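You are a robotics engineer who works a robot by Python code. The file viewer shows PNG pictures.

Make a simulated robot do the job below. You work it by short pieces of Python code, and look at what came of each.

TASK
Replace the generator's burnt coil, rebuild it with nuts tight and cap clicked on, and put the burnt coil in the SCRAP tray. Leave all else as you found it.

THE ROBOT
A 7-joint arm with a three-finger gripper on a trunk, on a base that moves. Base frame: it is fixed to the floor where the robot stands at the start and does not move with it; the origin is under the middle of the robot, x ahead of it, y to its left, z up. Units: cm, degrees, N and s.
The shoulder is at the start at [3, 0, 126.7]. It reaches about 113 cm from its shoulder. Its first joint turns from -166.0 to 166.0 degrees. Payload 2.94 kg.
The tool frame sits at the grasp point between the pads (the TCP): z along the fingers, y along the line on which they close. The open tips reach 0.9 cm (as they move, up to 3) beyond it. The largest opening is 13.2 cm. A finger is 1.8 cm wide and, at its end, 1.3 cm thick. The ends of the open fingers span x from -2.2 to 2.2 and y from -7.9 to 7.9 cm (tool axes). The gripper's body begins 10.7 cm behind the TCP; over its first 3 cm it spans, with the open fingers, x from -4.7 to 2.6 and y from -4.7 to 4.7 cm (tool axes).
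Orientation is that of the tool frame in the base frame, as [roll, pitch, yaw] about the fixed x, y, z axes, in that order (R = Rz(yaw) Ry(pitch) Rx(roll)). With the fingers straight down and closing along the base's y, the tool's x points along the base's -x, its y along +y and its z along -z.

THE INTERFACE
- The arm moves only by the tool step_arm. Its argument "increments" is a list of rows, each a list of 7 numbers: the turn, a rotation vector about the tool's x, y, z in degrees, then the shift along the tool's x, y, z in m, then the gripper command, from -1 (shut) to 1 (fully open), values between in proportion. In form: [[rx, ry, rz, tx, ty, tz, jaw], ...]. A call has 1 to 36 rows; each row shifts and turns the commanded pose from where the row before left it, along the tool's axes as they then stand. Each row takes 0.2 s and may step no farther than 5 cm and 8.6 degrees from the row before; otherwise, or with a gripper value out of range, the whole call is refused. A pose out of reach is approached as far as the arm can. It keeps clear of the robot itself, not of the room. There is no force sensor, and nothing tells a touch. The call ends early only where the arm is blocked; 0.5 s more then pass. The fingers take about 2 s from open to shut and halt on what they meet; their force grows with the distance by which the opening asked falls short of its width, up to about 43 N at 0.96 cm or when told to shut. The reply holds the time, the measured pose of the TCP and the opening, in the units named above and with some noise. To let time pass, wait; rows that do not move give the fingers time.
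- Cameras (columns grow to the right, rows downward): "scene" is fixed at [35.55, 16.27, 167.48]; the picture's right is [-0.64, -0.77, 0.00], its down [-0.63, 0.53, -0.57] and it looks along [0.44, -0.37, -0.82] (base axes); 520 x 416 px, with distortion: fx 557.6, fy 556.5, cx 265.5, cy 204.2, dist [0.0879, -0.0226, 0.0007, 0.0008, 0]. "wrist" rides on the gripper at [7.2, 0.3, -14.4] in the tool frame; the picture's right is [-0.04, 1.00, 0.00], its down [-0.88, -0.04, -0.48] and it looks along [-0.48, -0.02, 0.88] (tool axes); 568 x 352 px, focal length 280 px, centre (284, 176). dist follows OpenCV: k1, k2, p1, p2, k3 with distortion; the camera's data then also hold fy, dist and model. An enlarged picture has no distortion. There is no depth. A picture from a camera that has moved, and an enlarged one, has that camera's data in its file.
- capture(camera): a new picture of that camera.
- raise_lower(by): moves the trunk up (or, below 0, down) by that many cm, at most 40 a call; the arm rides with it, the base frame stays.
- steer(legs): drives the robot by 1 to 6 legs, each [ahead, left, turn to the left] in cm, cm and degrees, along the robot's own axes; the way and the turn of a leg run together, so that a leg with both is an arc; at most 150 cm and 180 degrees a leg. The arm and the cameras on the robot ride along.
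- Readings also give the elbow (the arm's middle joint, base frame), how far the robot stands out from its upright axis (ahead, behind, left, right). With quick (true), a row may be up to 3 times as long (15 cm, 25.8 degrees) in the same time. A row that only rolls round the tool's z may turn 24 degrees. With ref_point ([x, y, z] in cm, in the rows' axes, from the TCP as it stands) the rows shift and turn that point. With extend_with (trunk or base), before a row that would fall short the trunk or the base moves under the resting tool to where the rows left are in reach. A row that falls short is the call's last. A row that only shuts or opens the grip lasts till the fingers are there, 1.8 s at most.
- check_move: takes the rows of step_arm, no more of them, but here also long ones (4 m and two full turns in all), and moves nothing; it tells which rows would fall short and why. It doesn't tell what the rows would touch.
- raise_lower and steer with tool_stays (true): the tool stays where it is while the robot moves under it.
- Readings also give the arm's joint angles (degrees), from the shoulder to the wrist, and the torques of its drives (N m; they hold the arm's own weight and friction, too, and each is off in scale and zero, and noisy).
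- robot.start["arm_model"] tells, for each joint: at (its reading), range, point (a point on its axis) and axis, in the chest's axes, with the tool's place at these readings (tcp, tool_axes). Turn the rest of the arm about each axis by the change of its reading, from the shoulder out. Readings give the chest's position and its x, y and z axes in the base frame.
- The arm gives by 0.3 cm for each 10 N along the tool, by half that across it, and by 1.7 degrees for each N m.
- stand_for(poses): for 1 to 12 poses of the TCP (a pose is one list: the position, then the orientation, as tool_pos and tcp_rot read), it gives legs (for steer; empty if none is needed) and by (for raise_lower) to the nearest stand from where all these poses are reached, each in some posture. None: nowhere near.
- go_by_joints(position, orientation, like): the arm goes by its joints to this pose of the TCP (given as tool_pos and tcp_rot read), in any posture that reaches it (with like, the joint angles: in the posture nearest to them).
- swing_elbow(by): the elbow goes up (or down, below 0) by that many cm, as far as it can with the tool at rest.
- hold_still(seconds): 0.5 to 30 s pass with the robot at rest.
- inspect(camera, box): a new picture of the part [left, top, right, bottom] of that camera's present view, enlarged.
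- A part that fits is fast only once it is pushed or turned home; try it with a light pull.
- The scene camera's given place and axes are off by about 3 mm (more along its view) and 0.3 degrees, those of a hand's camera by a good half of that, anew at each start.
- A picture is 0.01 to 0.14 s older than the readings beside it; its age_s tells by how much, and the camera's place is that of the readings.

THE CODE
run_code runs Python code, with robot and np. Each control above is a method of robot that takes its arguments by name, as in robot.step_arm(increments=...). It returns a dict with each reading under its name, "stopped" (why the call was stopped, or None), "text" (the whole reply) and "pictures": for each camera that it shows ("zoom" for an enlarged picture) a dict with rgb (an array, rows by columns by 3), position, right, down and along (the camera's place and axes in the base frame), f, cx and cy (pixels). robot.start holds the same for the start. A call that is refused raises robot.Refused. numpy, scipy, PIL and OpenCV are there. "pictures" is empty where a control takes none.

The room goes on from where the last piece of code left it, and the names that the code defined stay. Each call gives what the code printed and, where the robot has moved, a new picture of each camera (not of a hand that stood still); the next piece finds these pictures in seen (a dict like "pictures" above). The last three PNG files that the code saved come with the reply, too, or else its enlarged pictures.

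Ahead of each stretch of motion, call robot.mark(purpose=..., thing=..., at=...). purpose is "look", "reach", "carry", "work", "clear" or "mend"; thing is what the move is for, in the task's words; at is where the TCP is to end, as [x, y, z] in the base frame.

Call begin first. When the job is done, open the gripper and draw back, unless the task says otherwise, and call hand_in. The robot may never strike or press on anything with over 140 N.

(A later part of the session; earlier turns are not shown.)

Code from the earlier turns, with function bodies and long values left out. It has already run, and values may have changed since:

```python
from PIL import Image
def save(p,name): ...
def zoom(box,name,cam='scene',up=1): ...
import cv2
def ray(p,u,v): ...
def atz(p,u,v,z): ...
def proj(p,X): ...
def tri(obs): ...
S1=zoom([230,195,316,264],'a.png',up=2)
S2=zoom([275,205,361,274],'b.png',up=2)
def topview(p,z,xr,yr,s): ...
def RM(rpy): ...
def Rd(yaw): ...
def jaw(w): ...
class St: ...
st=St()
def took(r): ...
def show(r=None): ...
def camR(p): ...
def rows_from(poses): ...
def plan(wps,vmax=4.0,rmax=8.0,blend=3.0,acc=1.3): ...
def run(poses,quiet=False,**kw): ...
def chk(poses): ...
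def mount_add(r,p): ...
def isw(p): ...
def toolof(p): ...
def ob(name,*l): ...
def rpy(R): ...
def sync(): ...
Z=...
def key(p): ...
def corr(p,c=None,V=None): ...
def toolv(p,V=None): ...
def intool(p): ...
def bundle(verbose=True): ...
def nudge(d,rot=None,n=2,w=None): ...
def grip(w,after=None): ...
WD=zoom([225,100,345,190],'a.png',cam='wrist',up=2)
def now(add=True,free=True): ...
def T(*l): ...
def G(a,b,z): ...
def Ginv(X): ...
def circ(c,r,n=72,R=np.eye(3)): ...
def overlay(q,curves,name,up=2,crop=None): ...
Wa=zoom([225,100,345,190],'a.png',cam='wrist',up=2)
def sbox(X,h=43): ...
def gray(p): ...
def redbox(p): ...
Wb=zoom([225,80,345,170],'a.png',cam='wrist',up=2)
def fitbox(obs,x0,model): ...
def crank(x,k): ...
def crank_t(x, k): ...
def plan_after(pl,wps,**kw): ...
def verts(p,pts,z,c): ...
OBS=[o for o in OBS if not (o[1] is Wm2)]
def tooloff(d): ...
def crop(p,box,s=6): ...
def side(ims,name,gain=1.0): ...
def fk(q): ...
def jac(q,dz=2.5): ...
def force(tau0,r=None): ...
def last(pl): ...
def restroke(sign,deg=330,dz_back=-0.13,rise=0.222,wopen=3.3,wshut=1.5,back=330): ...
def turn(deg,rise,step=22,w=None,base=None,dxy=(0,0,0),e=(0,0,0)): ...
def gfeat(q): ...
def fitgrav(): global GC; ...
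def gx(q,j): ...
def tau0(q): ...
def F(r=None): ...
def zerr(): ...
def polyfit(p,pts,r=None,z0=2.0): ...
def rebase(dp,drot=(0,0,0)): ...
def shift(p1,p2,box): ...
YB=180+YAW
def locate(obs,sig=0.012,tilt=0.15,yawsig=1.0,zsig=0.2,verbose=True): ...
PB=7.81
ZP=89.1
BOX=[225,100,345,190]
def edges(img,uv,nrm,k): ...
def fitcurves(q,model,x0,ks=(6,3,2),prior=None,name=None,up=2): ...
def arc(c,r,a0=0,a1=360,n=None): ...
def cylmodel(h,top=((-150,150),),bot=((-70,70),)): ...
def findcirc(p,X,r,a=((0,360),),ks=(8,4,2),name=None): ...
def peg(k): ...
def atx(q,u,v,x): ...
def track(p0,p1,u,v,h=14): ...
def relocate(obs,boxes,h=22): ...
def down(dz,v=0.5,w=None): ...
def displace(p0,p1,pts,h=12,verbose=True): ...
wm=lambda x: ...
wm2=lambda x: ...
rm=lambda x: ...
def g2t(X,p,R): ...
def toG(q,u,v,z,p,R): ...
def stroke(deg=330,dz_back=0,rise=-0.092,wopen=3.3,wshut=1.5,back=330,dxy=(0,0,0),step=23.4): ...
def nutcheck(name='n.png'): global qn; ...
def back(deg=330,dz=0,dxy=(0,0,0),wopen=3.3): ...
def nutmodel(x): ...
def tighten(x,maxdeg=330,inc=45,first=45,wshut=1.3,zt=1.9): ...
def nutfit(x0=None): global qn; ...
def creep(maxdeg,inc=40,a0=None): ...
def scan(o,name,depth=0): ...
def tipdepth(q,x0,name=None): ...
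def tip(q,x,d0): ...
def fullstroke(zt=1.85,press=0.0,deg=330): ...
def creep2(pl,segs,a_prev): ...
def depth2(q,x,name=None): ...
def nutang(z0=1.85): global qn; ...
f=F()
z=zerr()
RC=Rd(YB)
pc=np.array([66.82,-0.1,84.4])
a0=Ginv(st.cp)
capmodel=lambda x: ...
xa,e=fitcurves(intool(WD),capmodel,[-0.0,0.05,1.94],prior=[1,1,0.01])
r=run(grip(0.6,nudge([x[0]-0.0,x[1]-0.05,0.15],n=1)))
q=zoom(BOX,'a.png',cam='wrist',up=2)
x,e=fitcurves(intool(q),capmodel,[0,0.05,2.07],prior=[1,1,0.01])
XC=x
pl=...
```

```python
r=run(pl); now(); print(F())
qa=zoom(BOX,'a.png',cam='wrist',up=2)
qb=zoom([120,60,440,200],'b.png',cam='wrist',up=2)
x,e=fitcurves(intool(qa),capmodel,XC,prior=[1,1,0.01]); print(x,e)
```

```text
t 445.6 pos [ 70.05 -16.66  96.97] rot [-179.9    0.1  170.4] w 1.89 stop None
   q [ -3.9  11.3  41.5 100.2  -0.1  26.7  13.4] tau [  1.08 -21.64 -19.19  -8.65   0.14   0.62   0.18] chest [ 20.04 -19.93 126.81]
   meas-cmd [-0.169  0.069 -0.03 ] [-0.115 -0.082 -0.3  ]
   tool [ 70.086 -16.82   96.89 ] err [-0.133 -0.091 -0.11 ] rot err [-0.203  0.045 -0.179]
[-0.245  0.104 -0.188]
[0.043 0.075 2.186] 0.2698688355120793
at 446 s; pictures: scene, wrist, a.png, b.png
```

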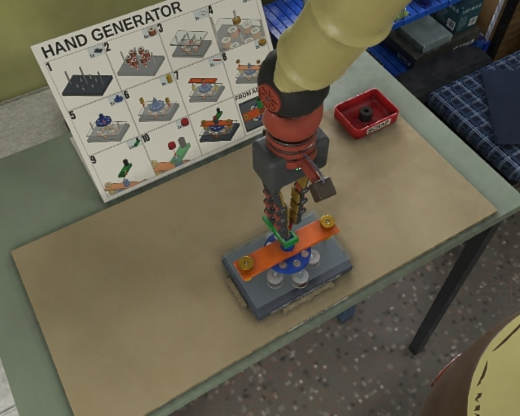

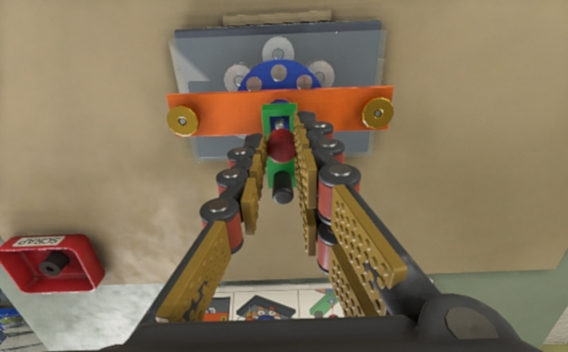

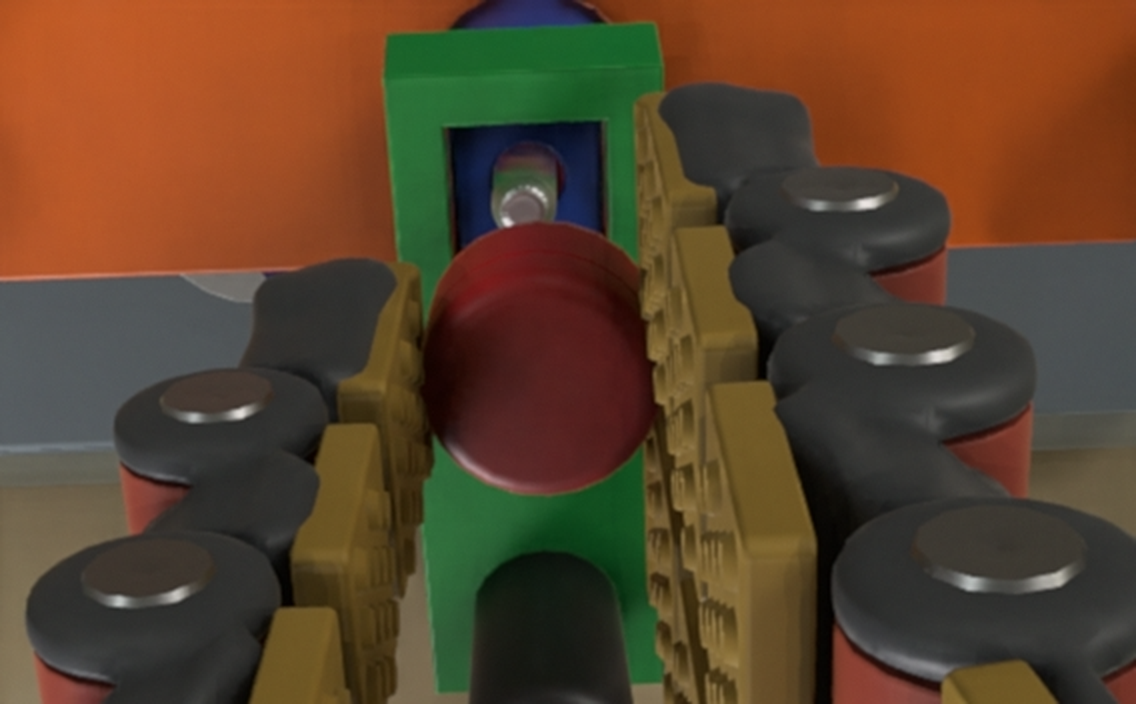

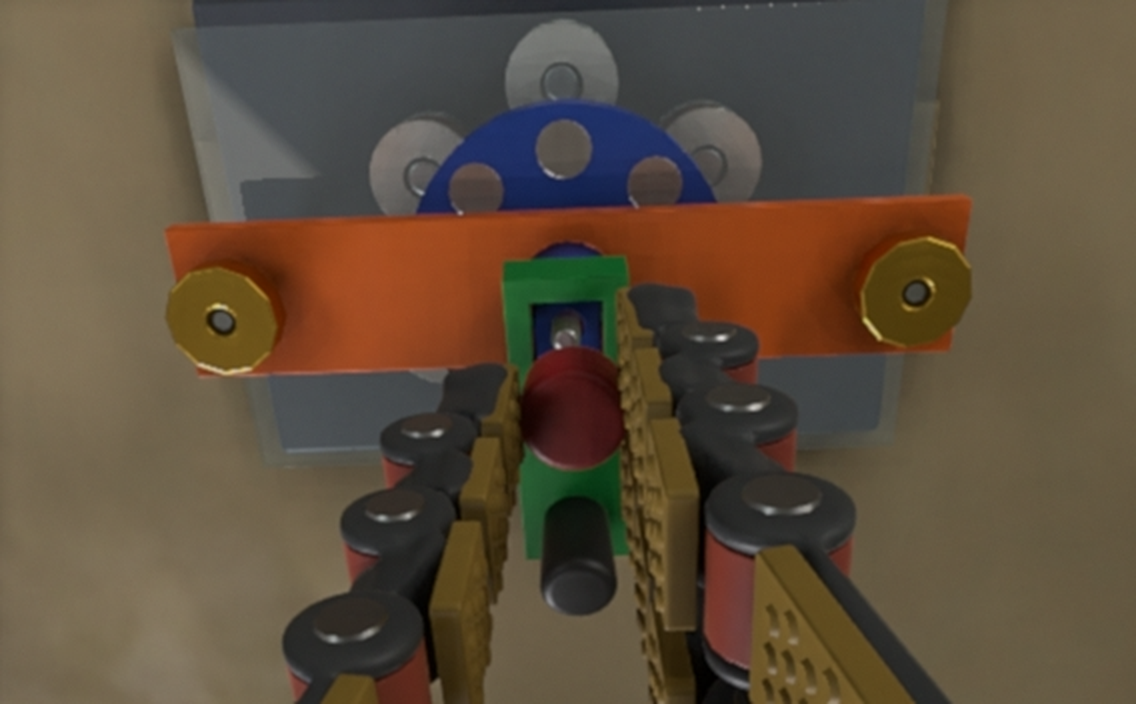

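```python
p,R=locate([(qb,222.5,321,(0,-PB,ZP)),(qb,915.5,293,(0,PB,ZP))])
tg=R.T@(np.array([0,0,91.53])-p); print('shaft top by posts',tg,' seen',atz(intool(qa),523.5/2,210/2,tg[2]))
x=np.array([0.06,0.07,2.13])
d=np.array([tg[0]-x[0],tg[1]-x[1],tg[2]-(x[2]+1.3)-0.4]); print(d)
pl=[(st.cp+st.cR@(d*np.array(k)),st.cR,st.cw) for k in ([.45,.45,.3],[.9,.9,.7],[1,1,1])]
r=run(pl); now(); print(F())
qa=zoom(BOX,'a.png',cam='wrist',up=2)
qb=zoom([120,60,440,200],'b.png',cam='wrist',up=2)
```

```text
tool in generator [ 0.485  0.102 96.841] [-179.794   -0.013 -179.915] corr [-0.099  0.113 -0.049  0.001  0.002  0.264] res [ 0.  0. -0. -0.]
shaft top by posts [ 0.483 -0.083  5.311]  seen [ 0.515 -0.086  5.311]
[ 0.423 -0.153  1.481]
t 446.7 pos [ 69.6  -16.92  95.33] rot [-179.9    0.1  170.4] w 1.89 stop None
   q [ -3.8  12.3  42.5 100.1  -0.1  24.8  13.3] tau [  1.66 -20.56 -18.62  -9.     0.3    0.7    0.12] chest [ 20.02 -19.94 126.81]
   meas-cmd [-0.177 -0.109 -0.189] [-0.115 -0.082 -0.3  ]
   tool [ 69.572 -16.812  95.442] err [-0.204 -0.001 -0.077] rot err [-0.099  0.005 -0.331]
[-0.104 -1.032  0.518]
at 447 s; pictures: scene, wrist, a.png, b.png
```

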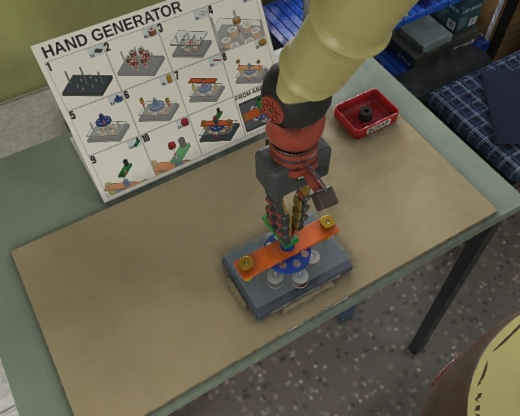

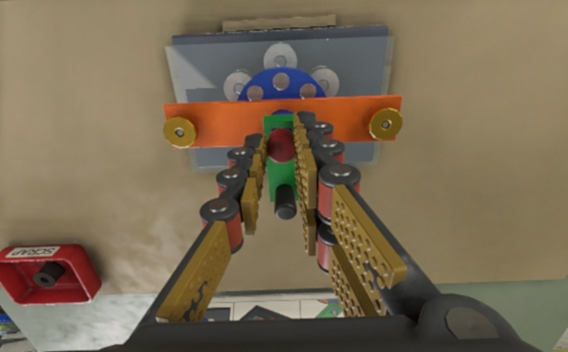

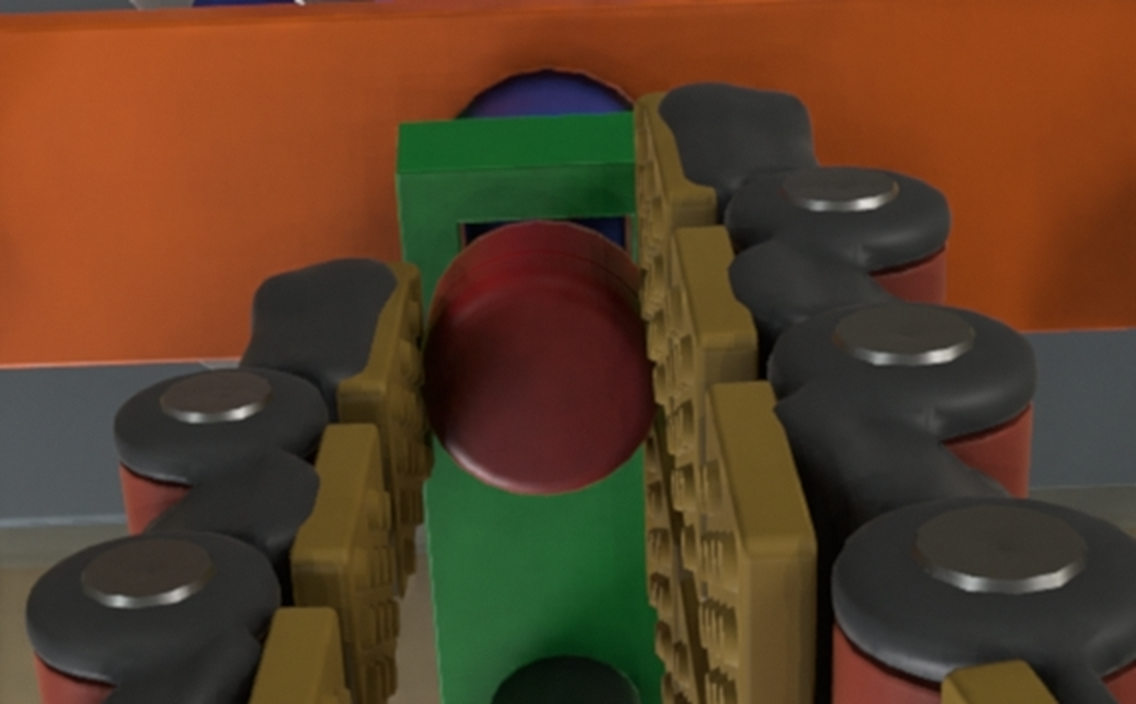

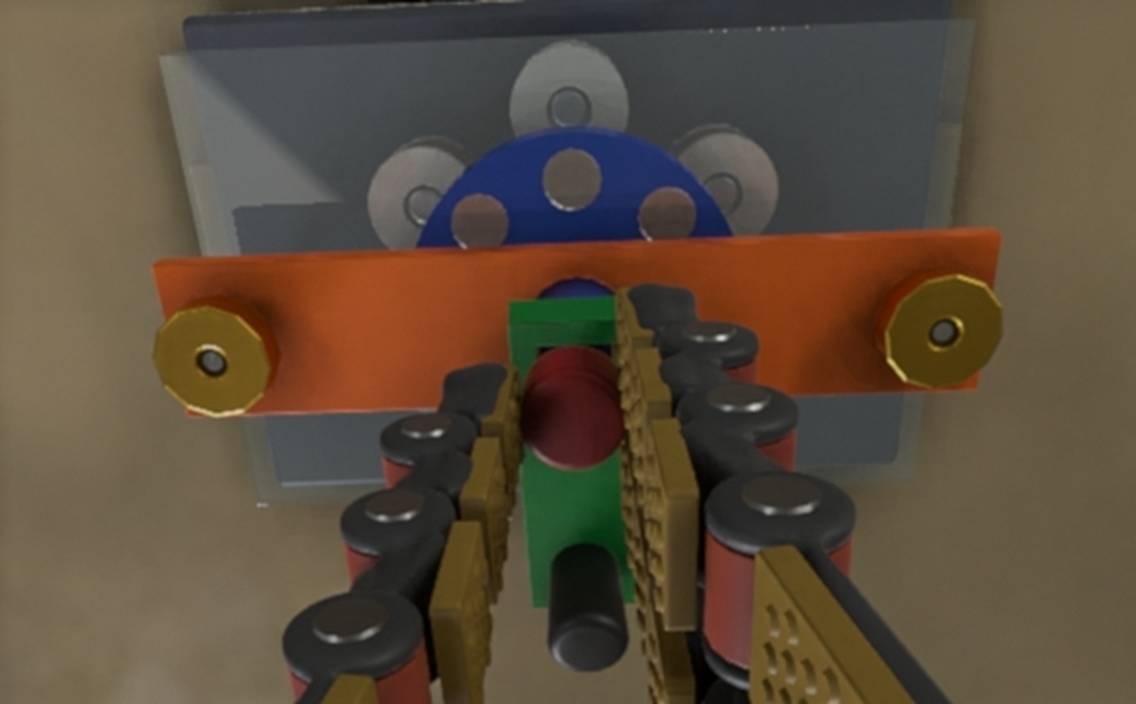

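```python
def posts():
    pt,Rt=toolof(zoom(BOX,'t.png',cam='wrist')); obs=[]
    for b in (-PB,PB):
        X=Rt.T@(G(0,b,ZP)-pt)
        w=intool(robot.capture(camera='wrist')['pictures']['wrist']); u,v=proj(w,X[None])[0]
        q=zoom([int(u-25),int(v-18),int(u+25),int(v+18)],'t.png',cam='wrist'); qi=intool(q)
        im=np.asarray(q['rgb']).astype(float); u0,v0=proj(qi,X[None])[0]
        sat=(im.max(2)-im.min(2))/(im.max(2)+1); m=(sat<0.22)&(im.mean(2)>55)
        n,lab,stats,cen=cv2.connectedComponentsWithStats(m.astype(np.uint8))
        c=[(np.hypot(*(cen[i]-[u0,v0])),i) for i in range(1,n) if 300<stats[i,4]<3000]
        i=min(c)[1]; Y=atz(qi,cen[i][0]+.5,cen[i][1]+.5,X[2])
        y,e=fitcurves(qi,lambda y:[arc([y[0],y[1],X[2]],y[2],n=50)],[Y[0],Y[1],0.208],ks=(4,3,2))
        uv=proj(qi,np.array([[y[0],y[1],X[2]]]))[0]; print('post',b,y,round(e,2)); obs.append((q,uv[0]*2,uv[1]*2,(0,b,ZP)))
    return locate(obs)
p,R=posts(); tg=R.T@(np.array([0,0,91.53])-p); print('shaft top',tg)
p2,R2=locate([(qb,211.5,362,(0,-PB,ZP)),(qb,944,332,(0,PB,ZP))]); print(R2.T@(np.array([0,0,91.53])-p2))
```

```text
post -7.81 [ 0.037 -7.747  0.203] 0.04
post 7.81 [0.013 7.956 0.204] 0.0
tool in generator [ 0.061 -0.094 95.335] [-179.898    0.011 -179.918] corr [-0.014 -0.008 -0.107 -0.003  0.     0.413] res [ 0.  0. -0. -0.]
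shaft top [0.061 0.101 3.805]
tool in generator [ 0.08  -0.091 95.257] [-179.899    0.011 -179.952] corr [ 0.005 -0.005 -0.185 -0.003 -0.     0.379] res [ 0.001  0.    -0.001 -0.   ]
[0.081 0.098 3.727]
at 447 s; pictures: t.png
```

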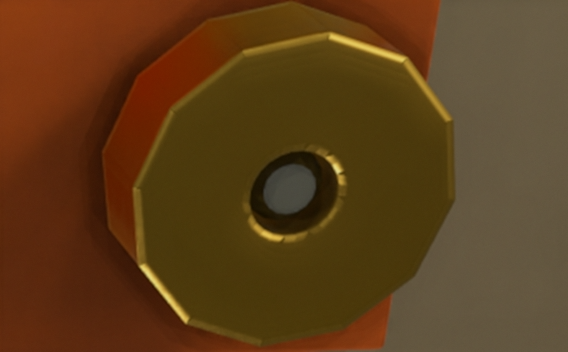

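```python
def capstate(name='a.png'):
    now(free=False); f=F(); 
    p,R=posts(); qa=zoom(BOX,name,cam='wrist',up=2)
    x,e=fitcurves(intool(qa),lambda y:capmodel(np.array([0.06,y[1],y[0]])),[2.13,0.07],prior=[1,1])
    print('F',f,'zerr',round(zerr(),2),'cmd z',st.cp[2],'tool z',p[2],'cap top in tool',x,'=> cap top',p[2]-x[0]); return f,p,x
capstate()
robot.mark(purpose="work", thing="red cap", at=list(map(float,G(0.05,0,94.1))))
pl=nudge([0.02,0.03,0.15],n=1); p1=pl[-1][0]
r=run(pl+[(p1+np.array([0,0,-d]),st.cR,st.cw) for d in (0.35,0.65)])
f,p,x=capstate()
```

```text
tool [ 69.572 -16.812  95.442] err [-0.204 -0.001 -0.077] rot err [-0.099  0.005 -0.331]
post -7.81 [ 0.036 -7.747  0.203] 0.04
post 7.81 [0.013 7.956 0.204] 0.0
tool in generator [ 0.06  -0.095 95.335] [-179.898    0.011 -179.92 ] corr [-0.014 -0.008 -0.107 -0.003  0.     0.411] res [ 0.  0. -0. -0.]
F [-0.104 -1.032  0.518] zerr -0.13 cmd z 95.51885329674765 tool z 95.33528903837299 cap top in tool [2.201 0.061] => cap top 93.1345392920205
t 447.8 pos [ 69.58 -16.89  94.64] rot [-179.9    0.1  170.4] w 1.89 stop None
   q [-3.8 13.1 43.  99.8 -0.1 23.9 13.3] tau [  1.35 -21.7  -19.03  -7.89   0.12   0.77   0.26] chest [ 20.03 -19.94 126.81]
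   meas-cmd [-0.182 -0.111 -0.079] [-0.115 -0.082 -0.3  ]
   tool [ 69.587 -16.865  94.582] err [-0.175 -0.086 -0.136] rot err [-0.051 -0.009 -0.286]
post -7.81 [ 0.015 -7.713  0.202] 0.03
post 7.81 [-0.007  7.966  0.203] 0.03
tool in generator [ 0.029 -0.122 94.509] [-179.949    0.016 -179.922] corr [-0.069  0.013 -0.073 -0.003  0.001  0.364] res [ 0.  0. -0. -0.]
F [ 0.238  0.333 -0.701] zerr -0.11 cmd z 94.71885329674764 tool z 94.50901740222751 cap top in tool [2.211 0.073] => cap top 92.29844233898991
at 448 s; pictures: scene, wrist, t.png, a.png
```

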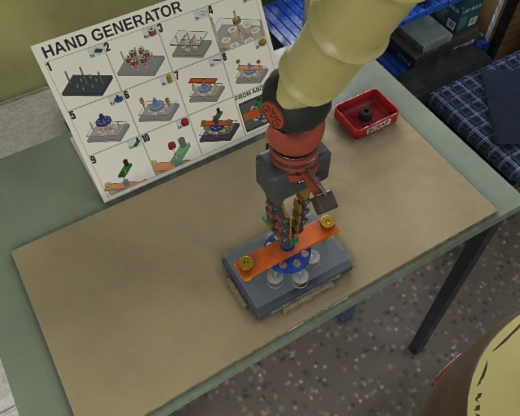

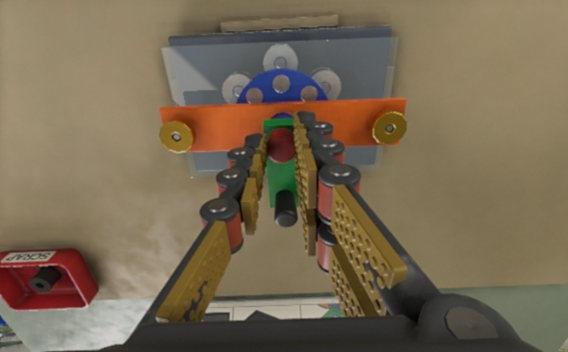

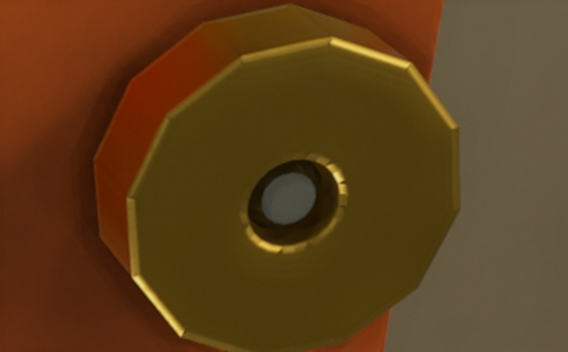

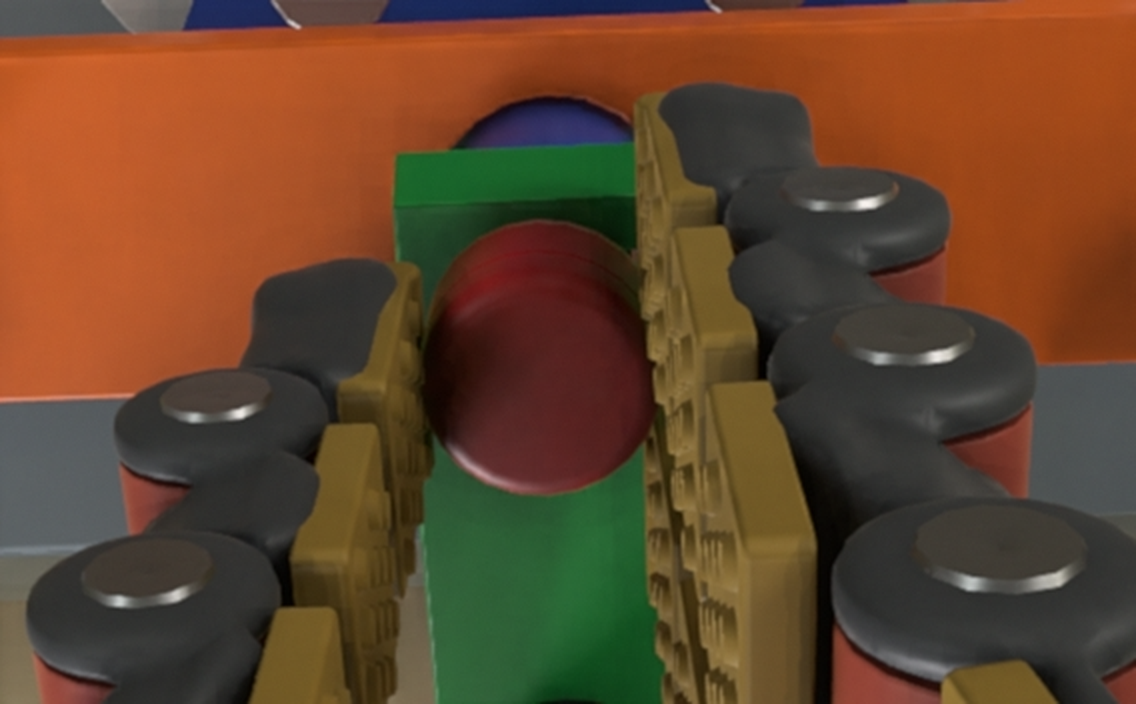

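```python
p1=st.cp.copy()+st.cR@np.array([-0.01,0.03,0])
r=run([(p1+np.array([0,0,-d]),st.cR,st.cw) for d in (0.3,0.6,0.85)])
f,p,x=capstate()
qs=zoom(sbox(G(0,0,90.5),h=25),'s.png',up=2)
```

```text
t 448.8 pos [ 69.56 -16.77  94.19] rot [-179.9    0.1  170.4] w 1.89 stop None
   q [-3.8 13.7 43.1 99.3 -0.2 23.7 13.5] tau [  3.   -17.71 -16.74  -7.75  -0.12  -0.08   0.18] chest [ 19.81 -19.95 126.77]
   meas-cmd [-0.216 -0.019  0.321] [-0.115 -0.082 -0.3  ]
   tool [ 69.589 -16.752  94.198] err [-0.187 -0.001  0.329] rot err [-0.205  0.062 -0.273]
post -7.81 [ 0.042 -7.747  0.203] 0.13
post 7.81 [0.028 7.931 0.203] 0.02
tool in generator [ 0.063 -0.074 94.128] [-179.784   -0.027 -179.949] corr [-0.019 -0.05  -0.07  -0.003  0.     0.324] res [ 0.  0. -0. -0.]
F [-2.903  2.297  9.508] zerr 0.33 cmd z 93.86885329674764 tool z 94.12750750275548 cap top in tool [2.199 0.071] => cap top 91.92843298814972
at 449 s; pictures: scene, wrist, t.png, a.png, s.png
```

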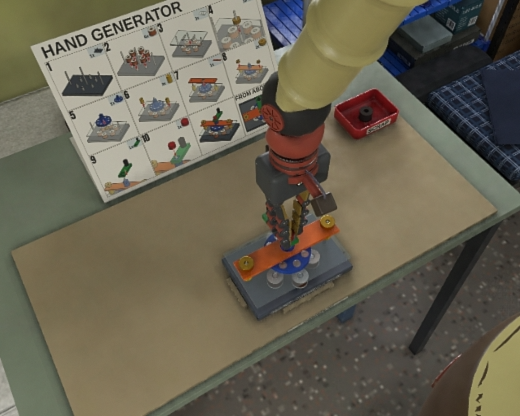

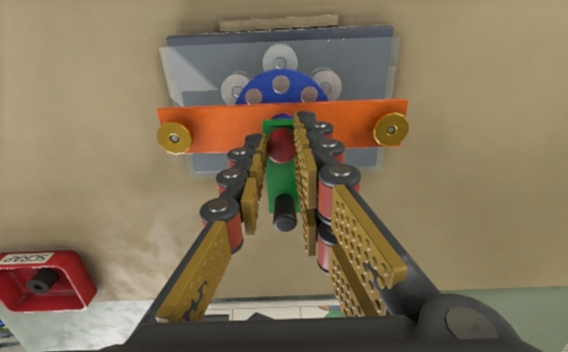

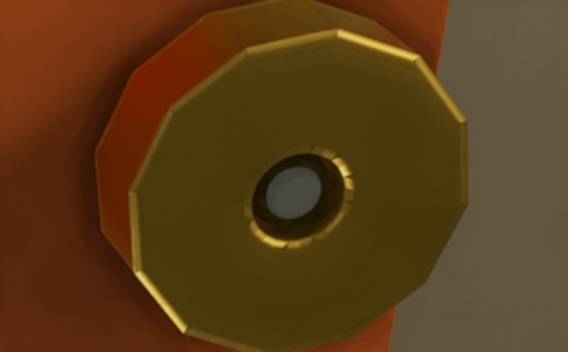

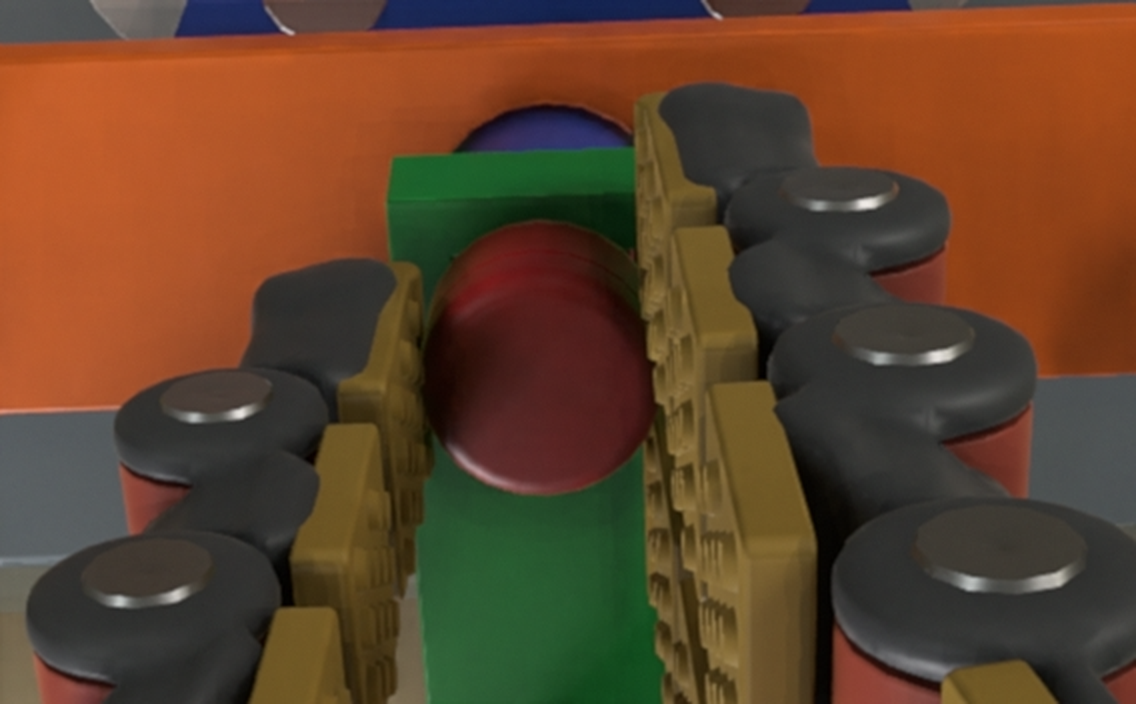

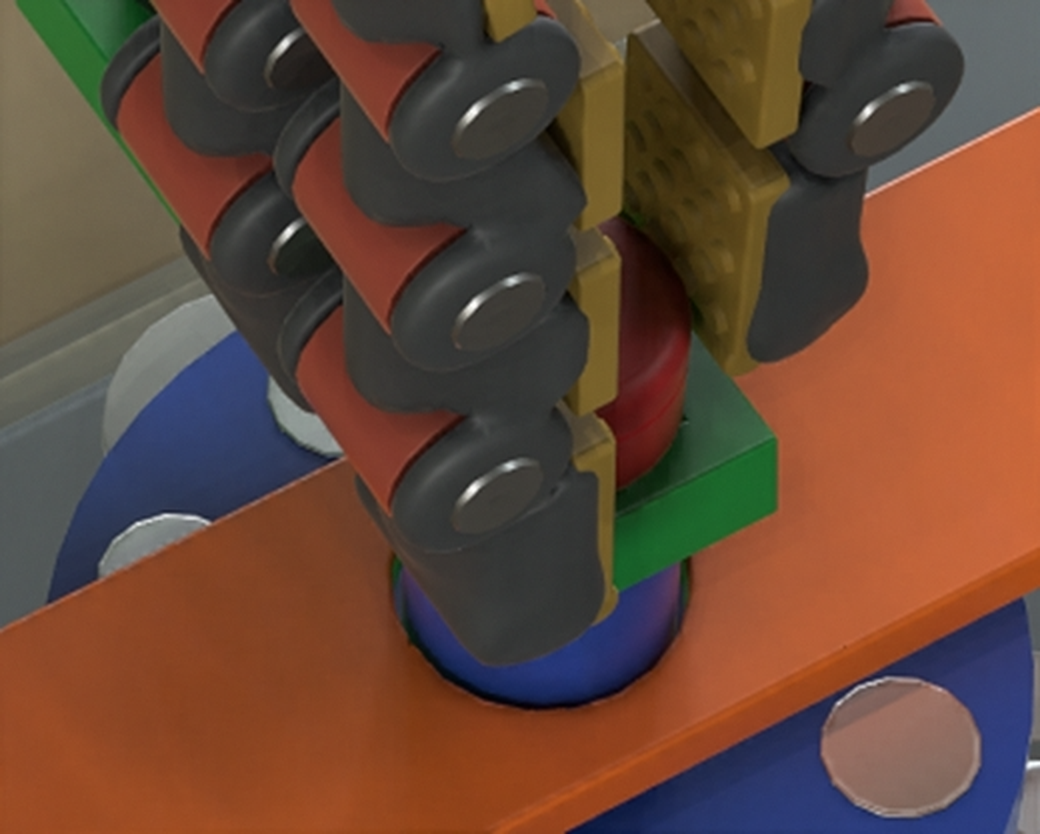

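```python
p1=st.cp.copy()+np.array([-0.03,0.02,0])
r=run([(p1+np.array([0,0,-d]),st.cR,st.cw) for d in (0.25,0.5)])
f,p,x=capstate()
qs=zoom(sbox(G(0,0,90.5),h=25),'s.png',up=2)
```

```text
t 449.5 pos [ 69.57 -16.77  94.19] rot [-179.8    0.   170.4] w 1.89 stop None
   q [-3.9 14.1 43.  98.9 -0.4 24.  13.8] tau [  1.86 -12.83 -13.22  -6.63   0.23  -0.77   0.17] chest [ 19.73 -19.86 126.86]
   meas-cmd [-0.176 -0.039  0.821] [-0.197  0.033 -0.3  ]
   tool [ 69.588 -16.755  94.19 ] err [-0.159 -0.024  0.821] rot err [-0.282  0.145 -0.305]
post -7.81 [ 0.042 -7.741  0.202] 0.04
post 7.81 [0.033 7.932 0.203] 0.03
tool in generator [ 0.069 -0.069 94.125] [-179.695   -0.096 -179.97 ] corr [-0.012 -0.042 -0.064 -0.003  0.     0.335] res [ 0.  0. -0. -0.]
F [-5.026 -0.736 21.624] zerr 0.82 cmd z 93.36885329674764 tool z 94.12518763087336 cap top in tool [2.203 0.066] => cap top 91.92256164184299
at 449 s; pictures: scene, wrist, t.png, a.png, s.png
```

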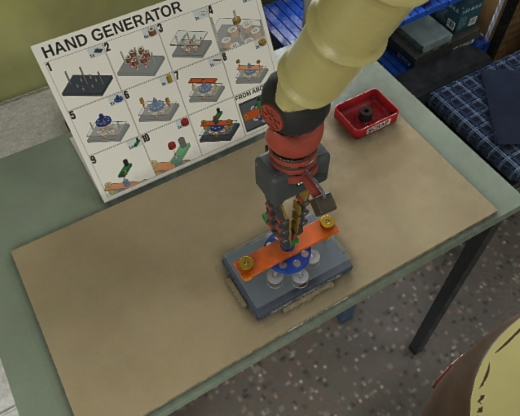

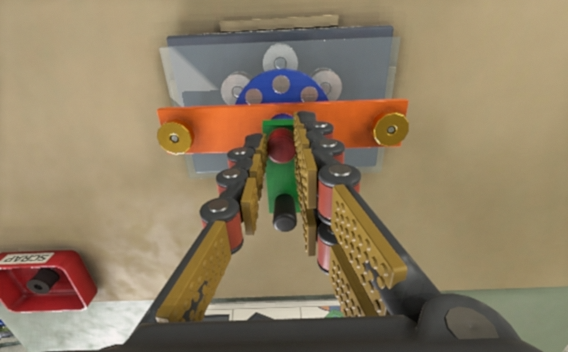

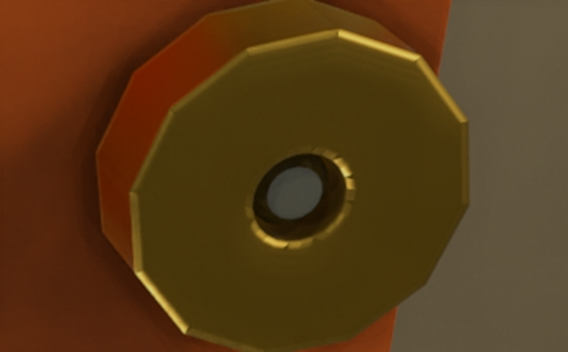

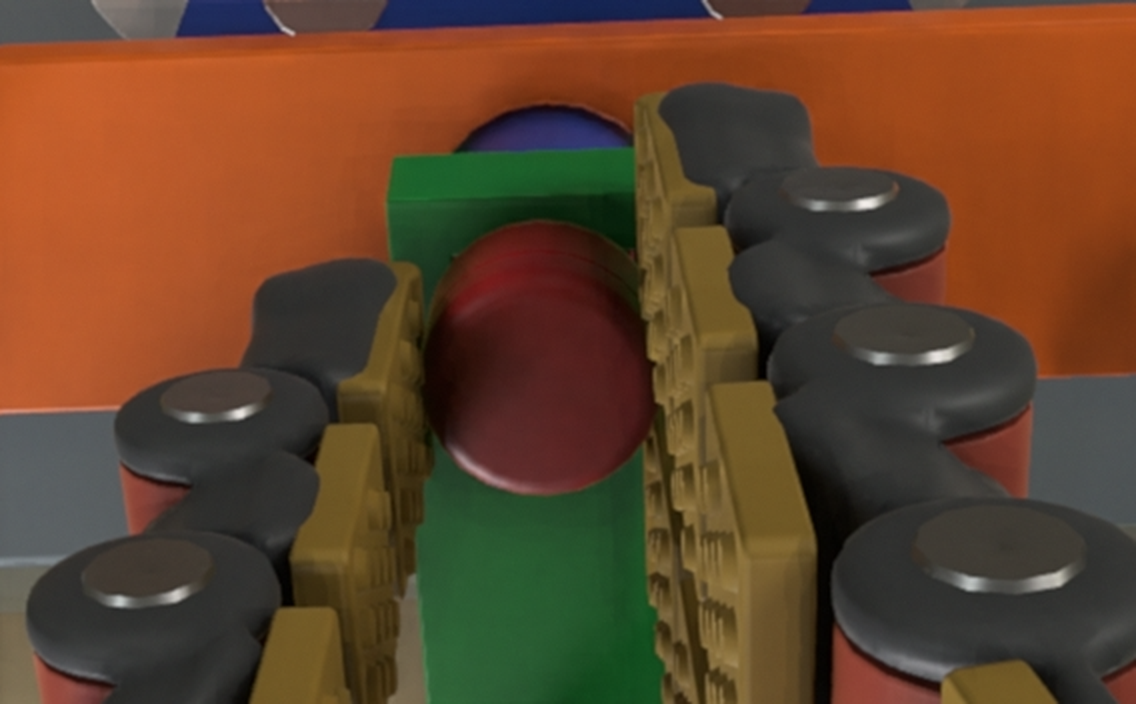

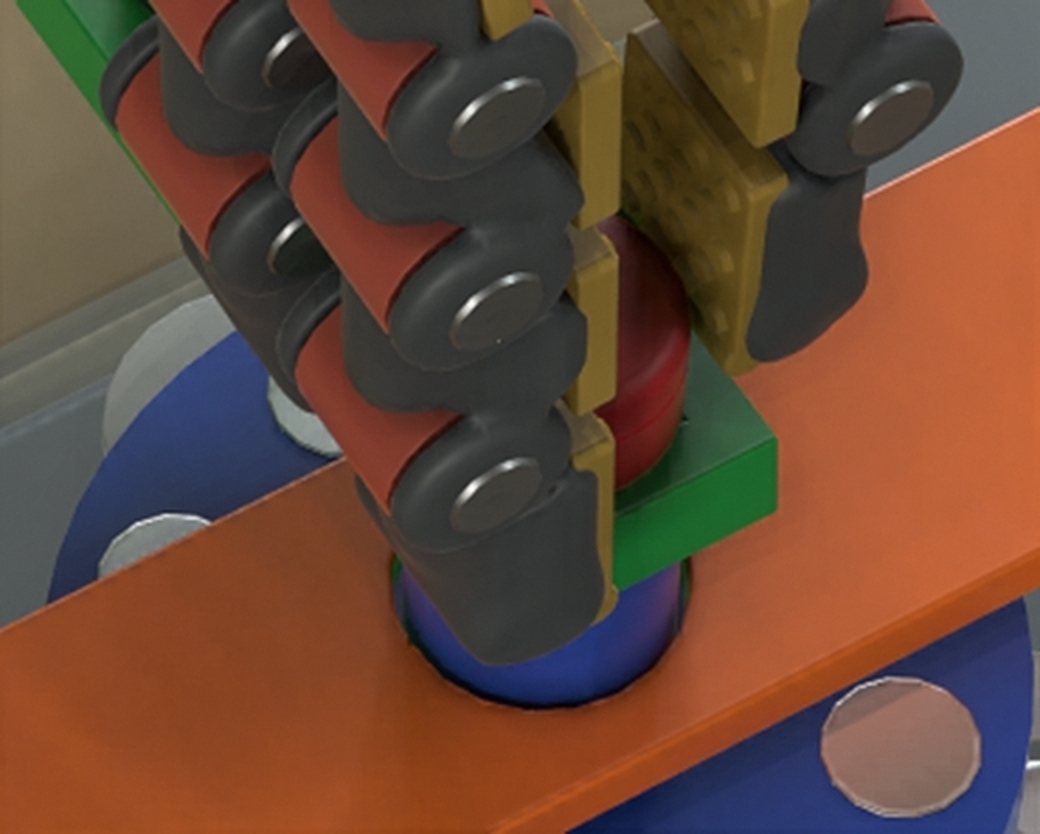

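```python
p1=st.cp.copy()
r=run([(np.r_[p1[:2],z],st.cR,st.cw) for z in (93.85,94.25,94.47)])
f,p,x=capstate()
```

```text
t 450.2 pos [ 69.57 -16.76  94.19] rot [-179.7    0.   170.4] w 1.89 stop None
   q [-3.9 13.5 43.1 99.6 -0.5 23.6 13.9] tau [  2.06 -23.35 -19.5   -7.96   0.18   0.91   0.09] chest [ 20.   -19.91 126.71]
   meas-cmd [-0.176 -0.029 -0.28 ] [-0.296  0.049 -0.3  ]
   tool [ 69.611 -16.734  94.128] err [-0.136 -0.003 -0.342] rot err [-0.252  0.065 -0.191]
post -7.81 [ 0.07  -7.704  0.202] 0.02
post 7.81 [0.043 7.918 0.202] 0.03
tool in generator [ 0.06  -0.083 94.127] [-179.737   -0.024 -179.903] corr [-0.04  -0.081 -0.002 -0.004  0.001  0.289] res [-0.  0. -0. -0.]
F [ 0.798 -0.018 -3.323] zerr -0.31 cmd z 94.47 tool z 94.12664711761293 cap top in tool [2.199 0.068] => cap top 91.92722016711883
at 450 s; pictures: scene, wrist, t.png, a.png
```

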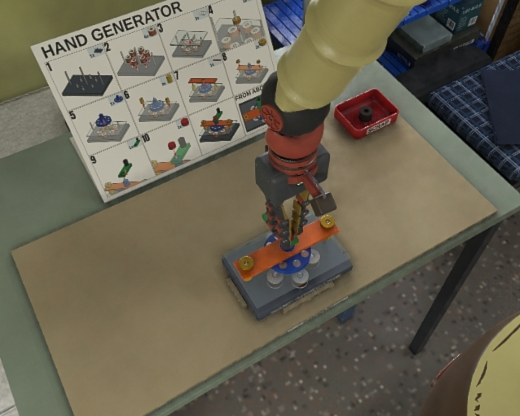

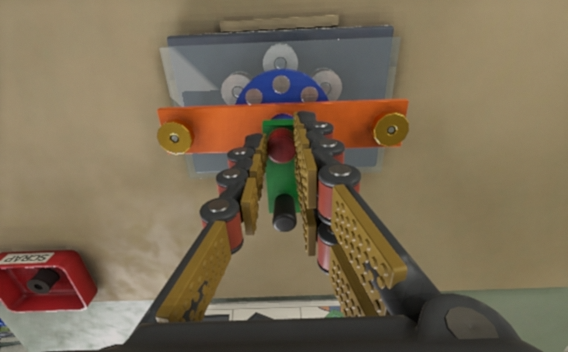

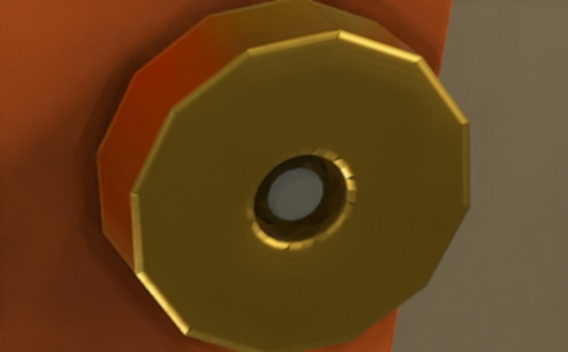

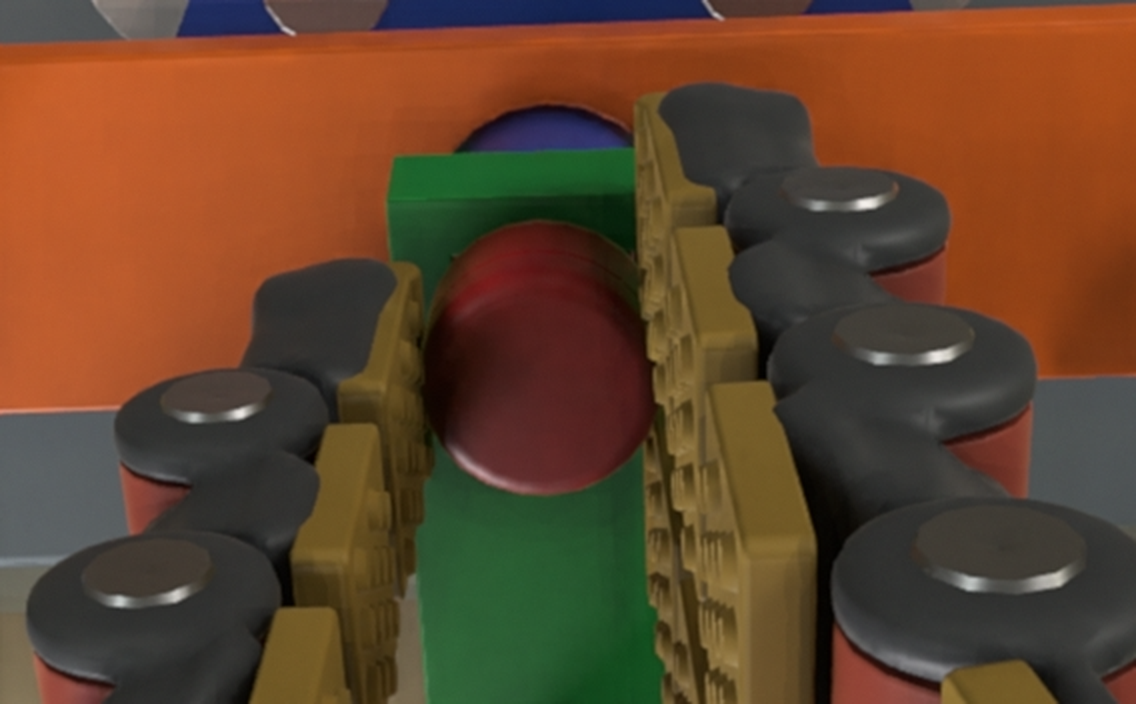

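```python
pe=G(-6,-13,110)
robot.mark(purpose="clear", thing="red cap", at=list(map(float,pe)))
pl=grip(3.8,[(np.r_[st.cp[:2],94.27],st.cR,st.cw)])
r=run(pl,quiet=True)
qa=zoom(BOX,'a.png',cam='wrist',up=2)
pl=plan([dict(p=np.r_[st.cp[:2],102],R=RC,w=5.0,b=3),dict(p=pe,R=RC,w=9.0)],rmax=8.5)
r=run(pl)
qs=zoom([215,190,365,325],'s.png',up=2)
qs1=zoom([245,200,331,269],'s1.png',up=2)
qt=zoom([325,80,411,149],'t.png',up=2)
```

```text
t 454.5 pos [ 61.36 -28.64 109.83] rot [-179.8    0.   170.6] w 9.01 stop None
   q [ 12.6  -8.3  35.9 114.6   0.   37.7  -3.1] tau [  1.14 -13.37 -16.87 -10.18   0.15   0.72   0.26] chest [ 19.94 -20.03 126.83]
   meas-cmd [-0.13  -0.066 -0.17 ] [-0.197  0.032 -0.1  ]
at 455 s; pictures: scene, wrist, s.png, s1.png, t.png
```

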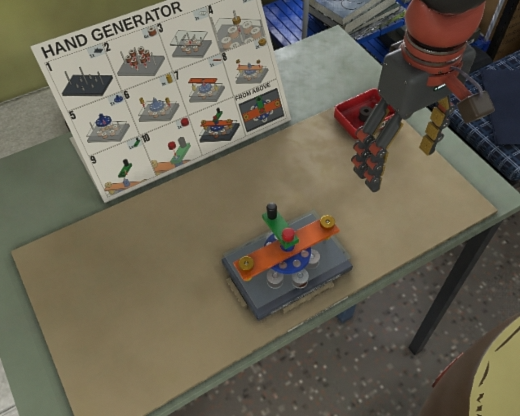

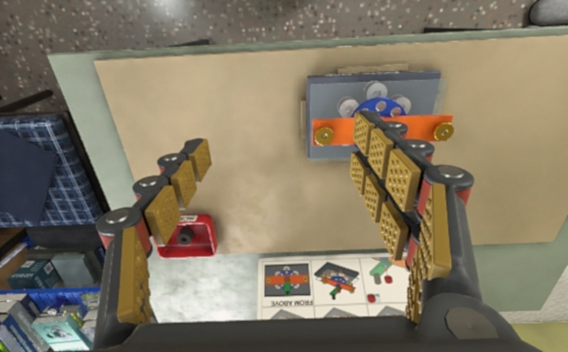

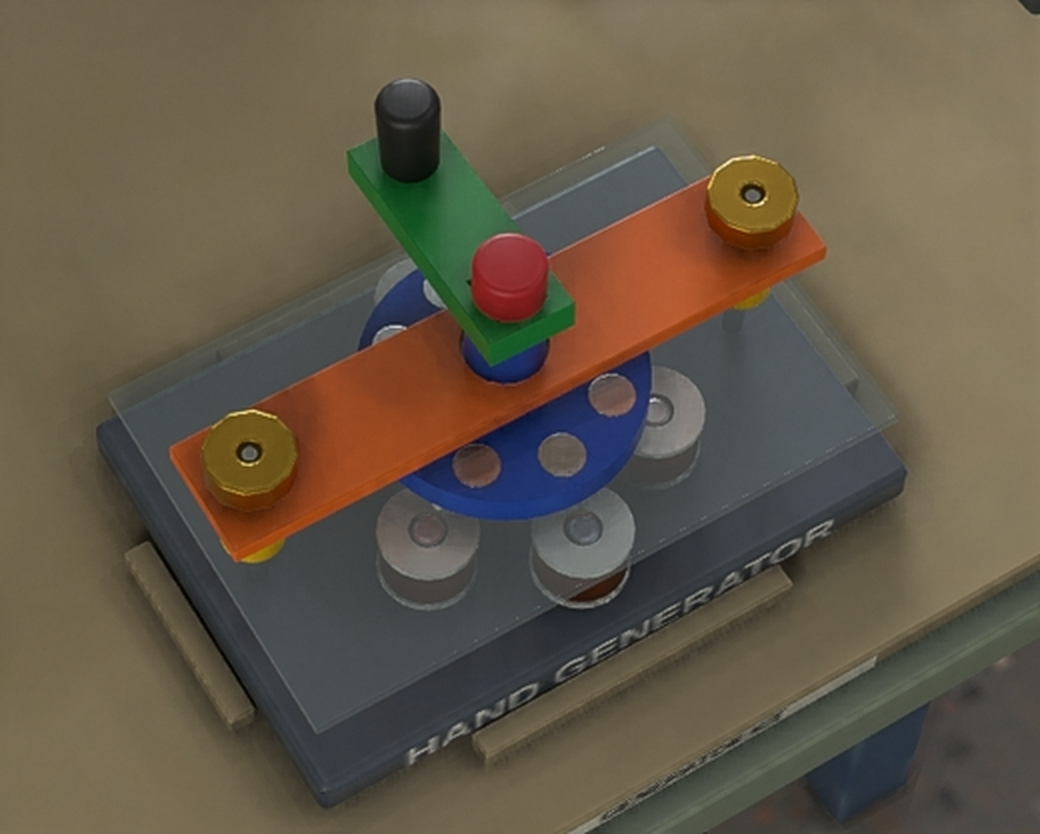

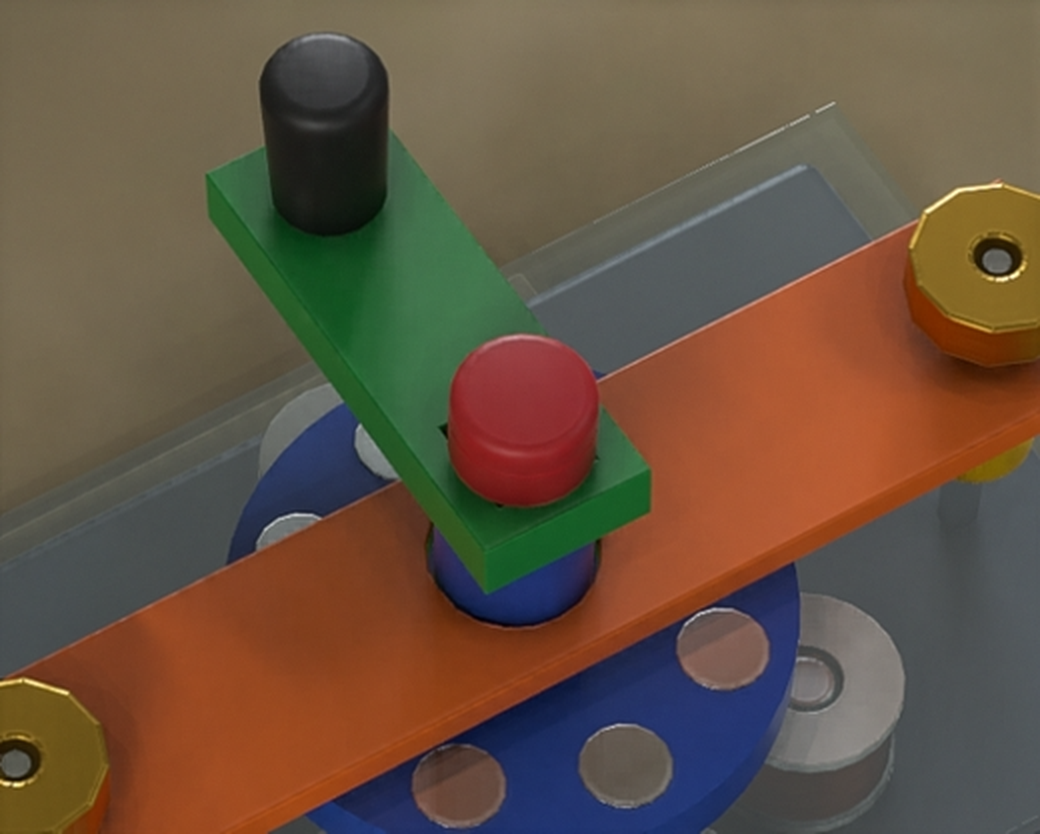

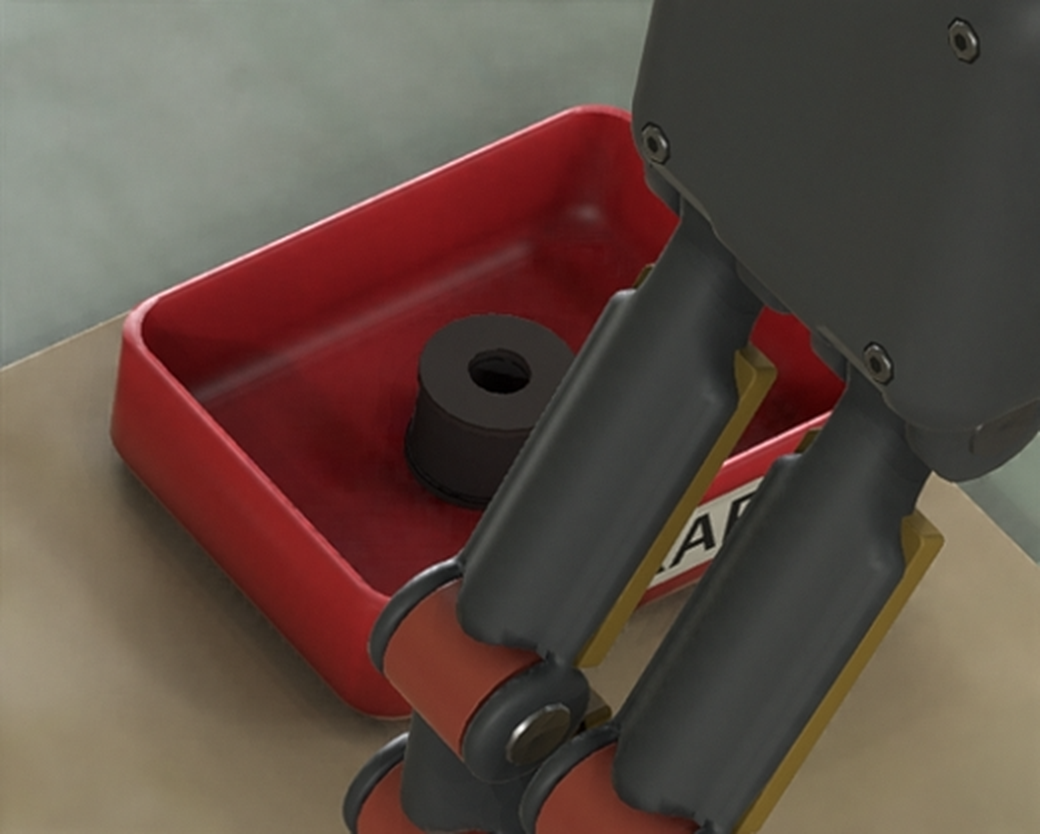

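```python
def Kof(p): return np.array([[p['f'],0,p['cx']],[0,p['f'],p['cy']],[0,0,1]])
def Rof(p): return np.array([p['right'],p['down'],p['along']],float)
def warp(src,dst):
    H=Kof(dst)@Rof(dst)@np.linalg.inv(Rof(src))@np.linalg.inv(Kof(src))
    return cv2.warpPerspective(np.asarray(src['rgb']).astype(np.uint8),H,dst['rgb'].shape[1::-1],flags=cv2.INTER_CUBIC)
qq=zoom([262,200,348,269],'t.png')
a=warp(S1,qq); b=warp(S2,qq); m=(a.sum(2)==0)[...,None]; old=np.where(m,b,a)
new=np.asarray(qq['rgb']).astype(np.uint8)
im=np.hstack([old,new,(old//2+new//2)])
Image.fromarray(im).save('cmp.png')
p0=robot.start['pictures']['scene']['rgb']; p1=robot.capture(camera='scene')['pictures']['scene']['rgb']
Image.fromarray(np.hstack([np.asarray(p0),np.asarray(p1)]).astype(np.uint8)).save('cmp2.png')
```

```text
at 455 s; pictures: t.png, cmp.png, cmp2.png
```

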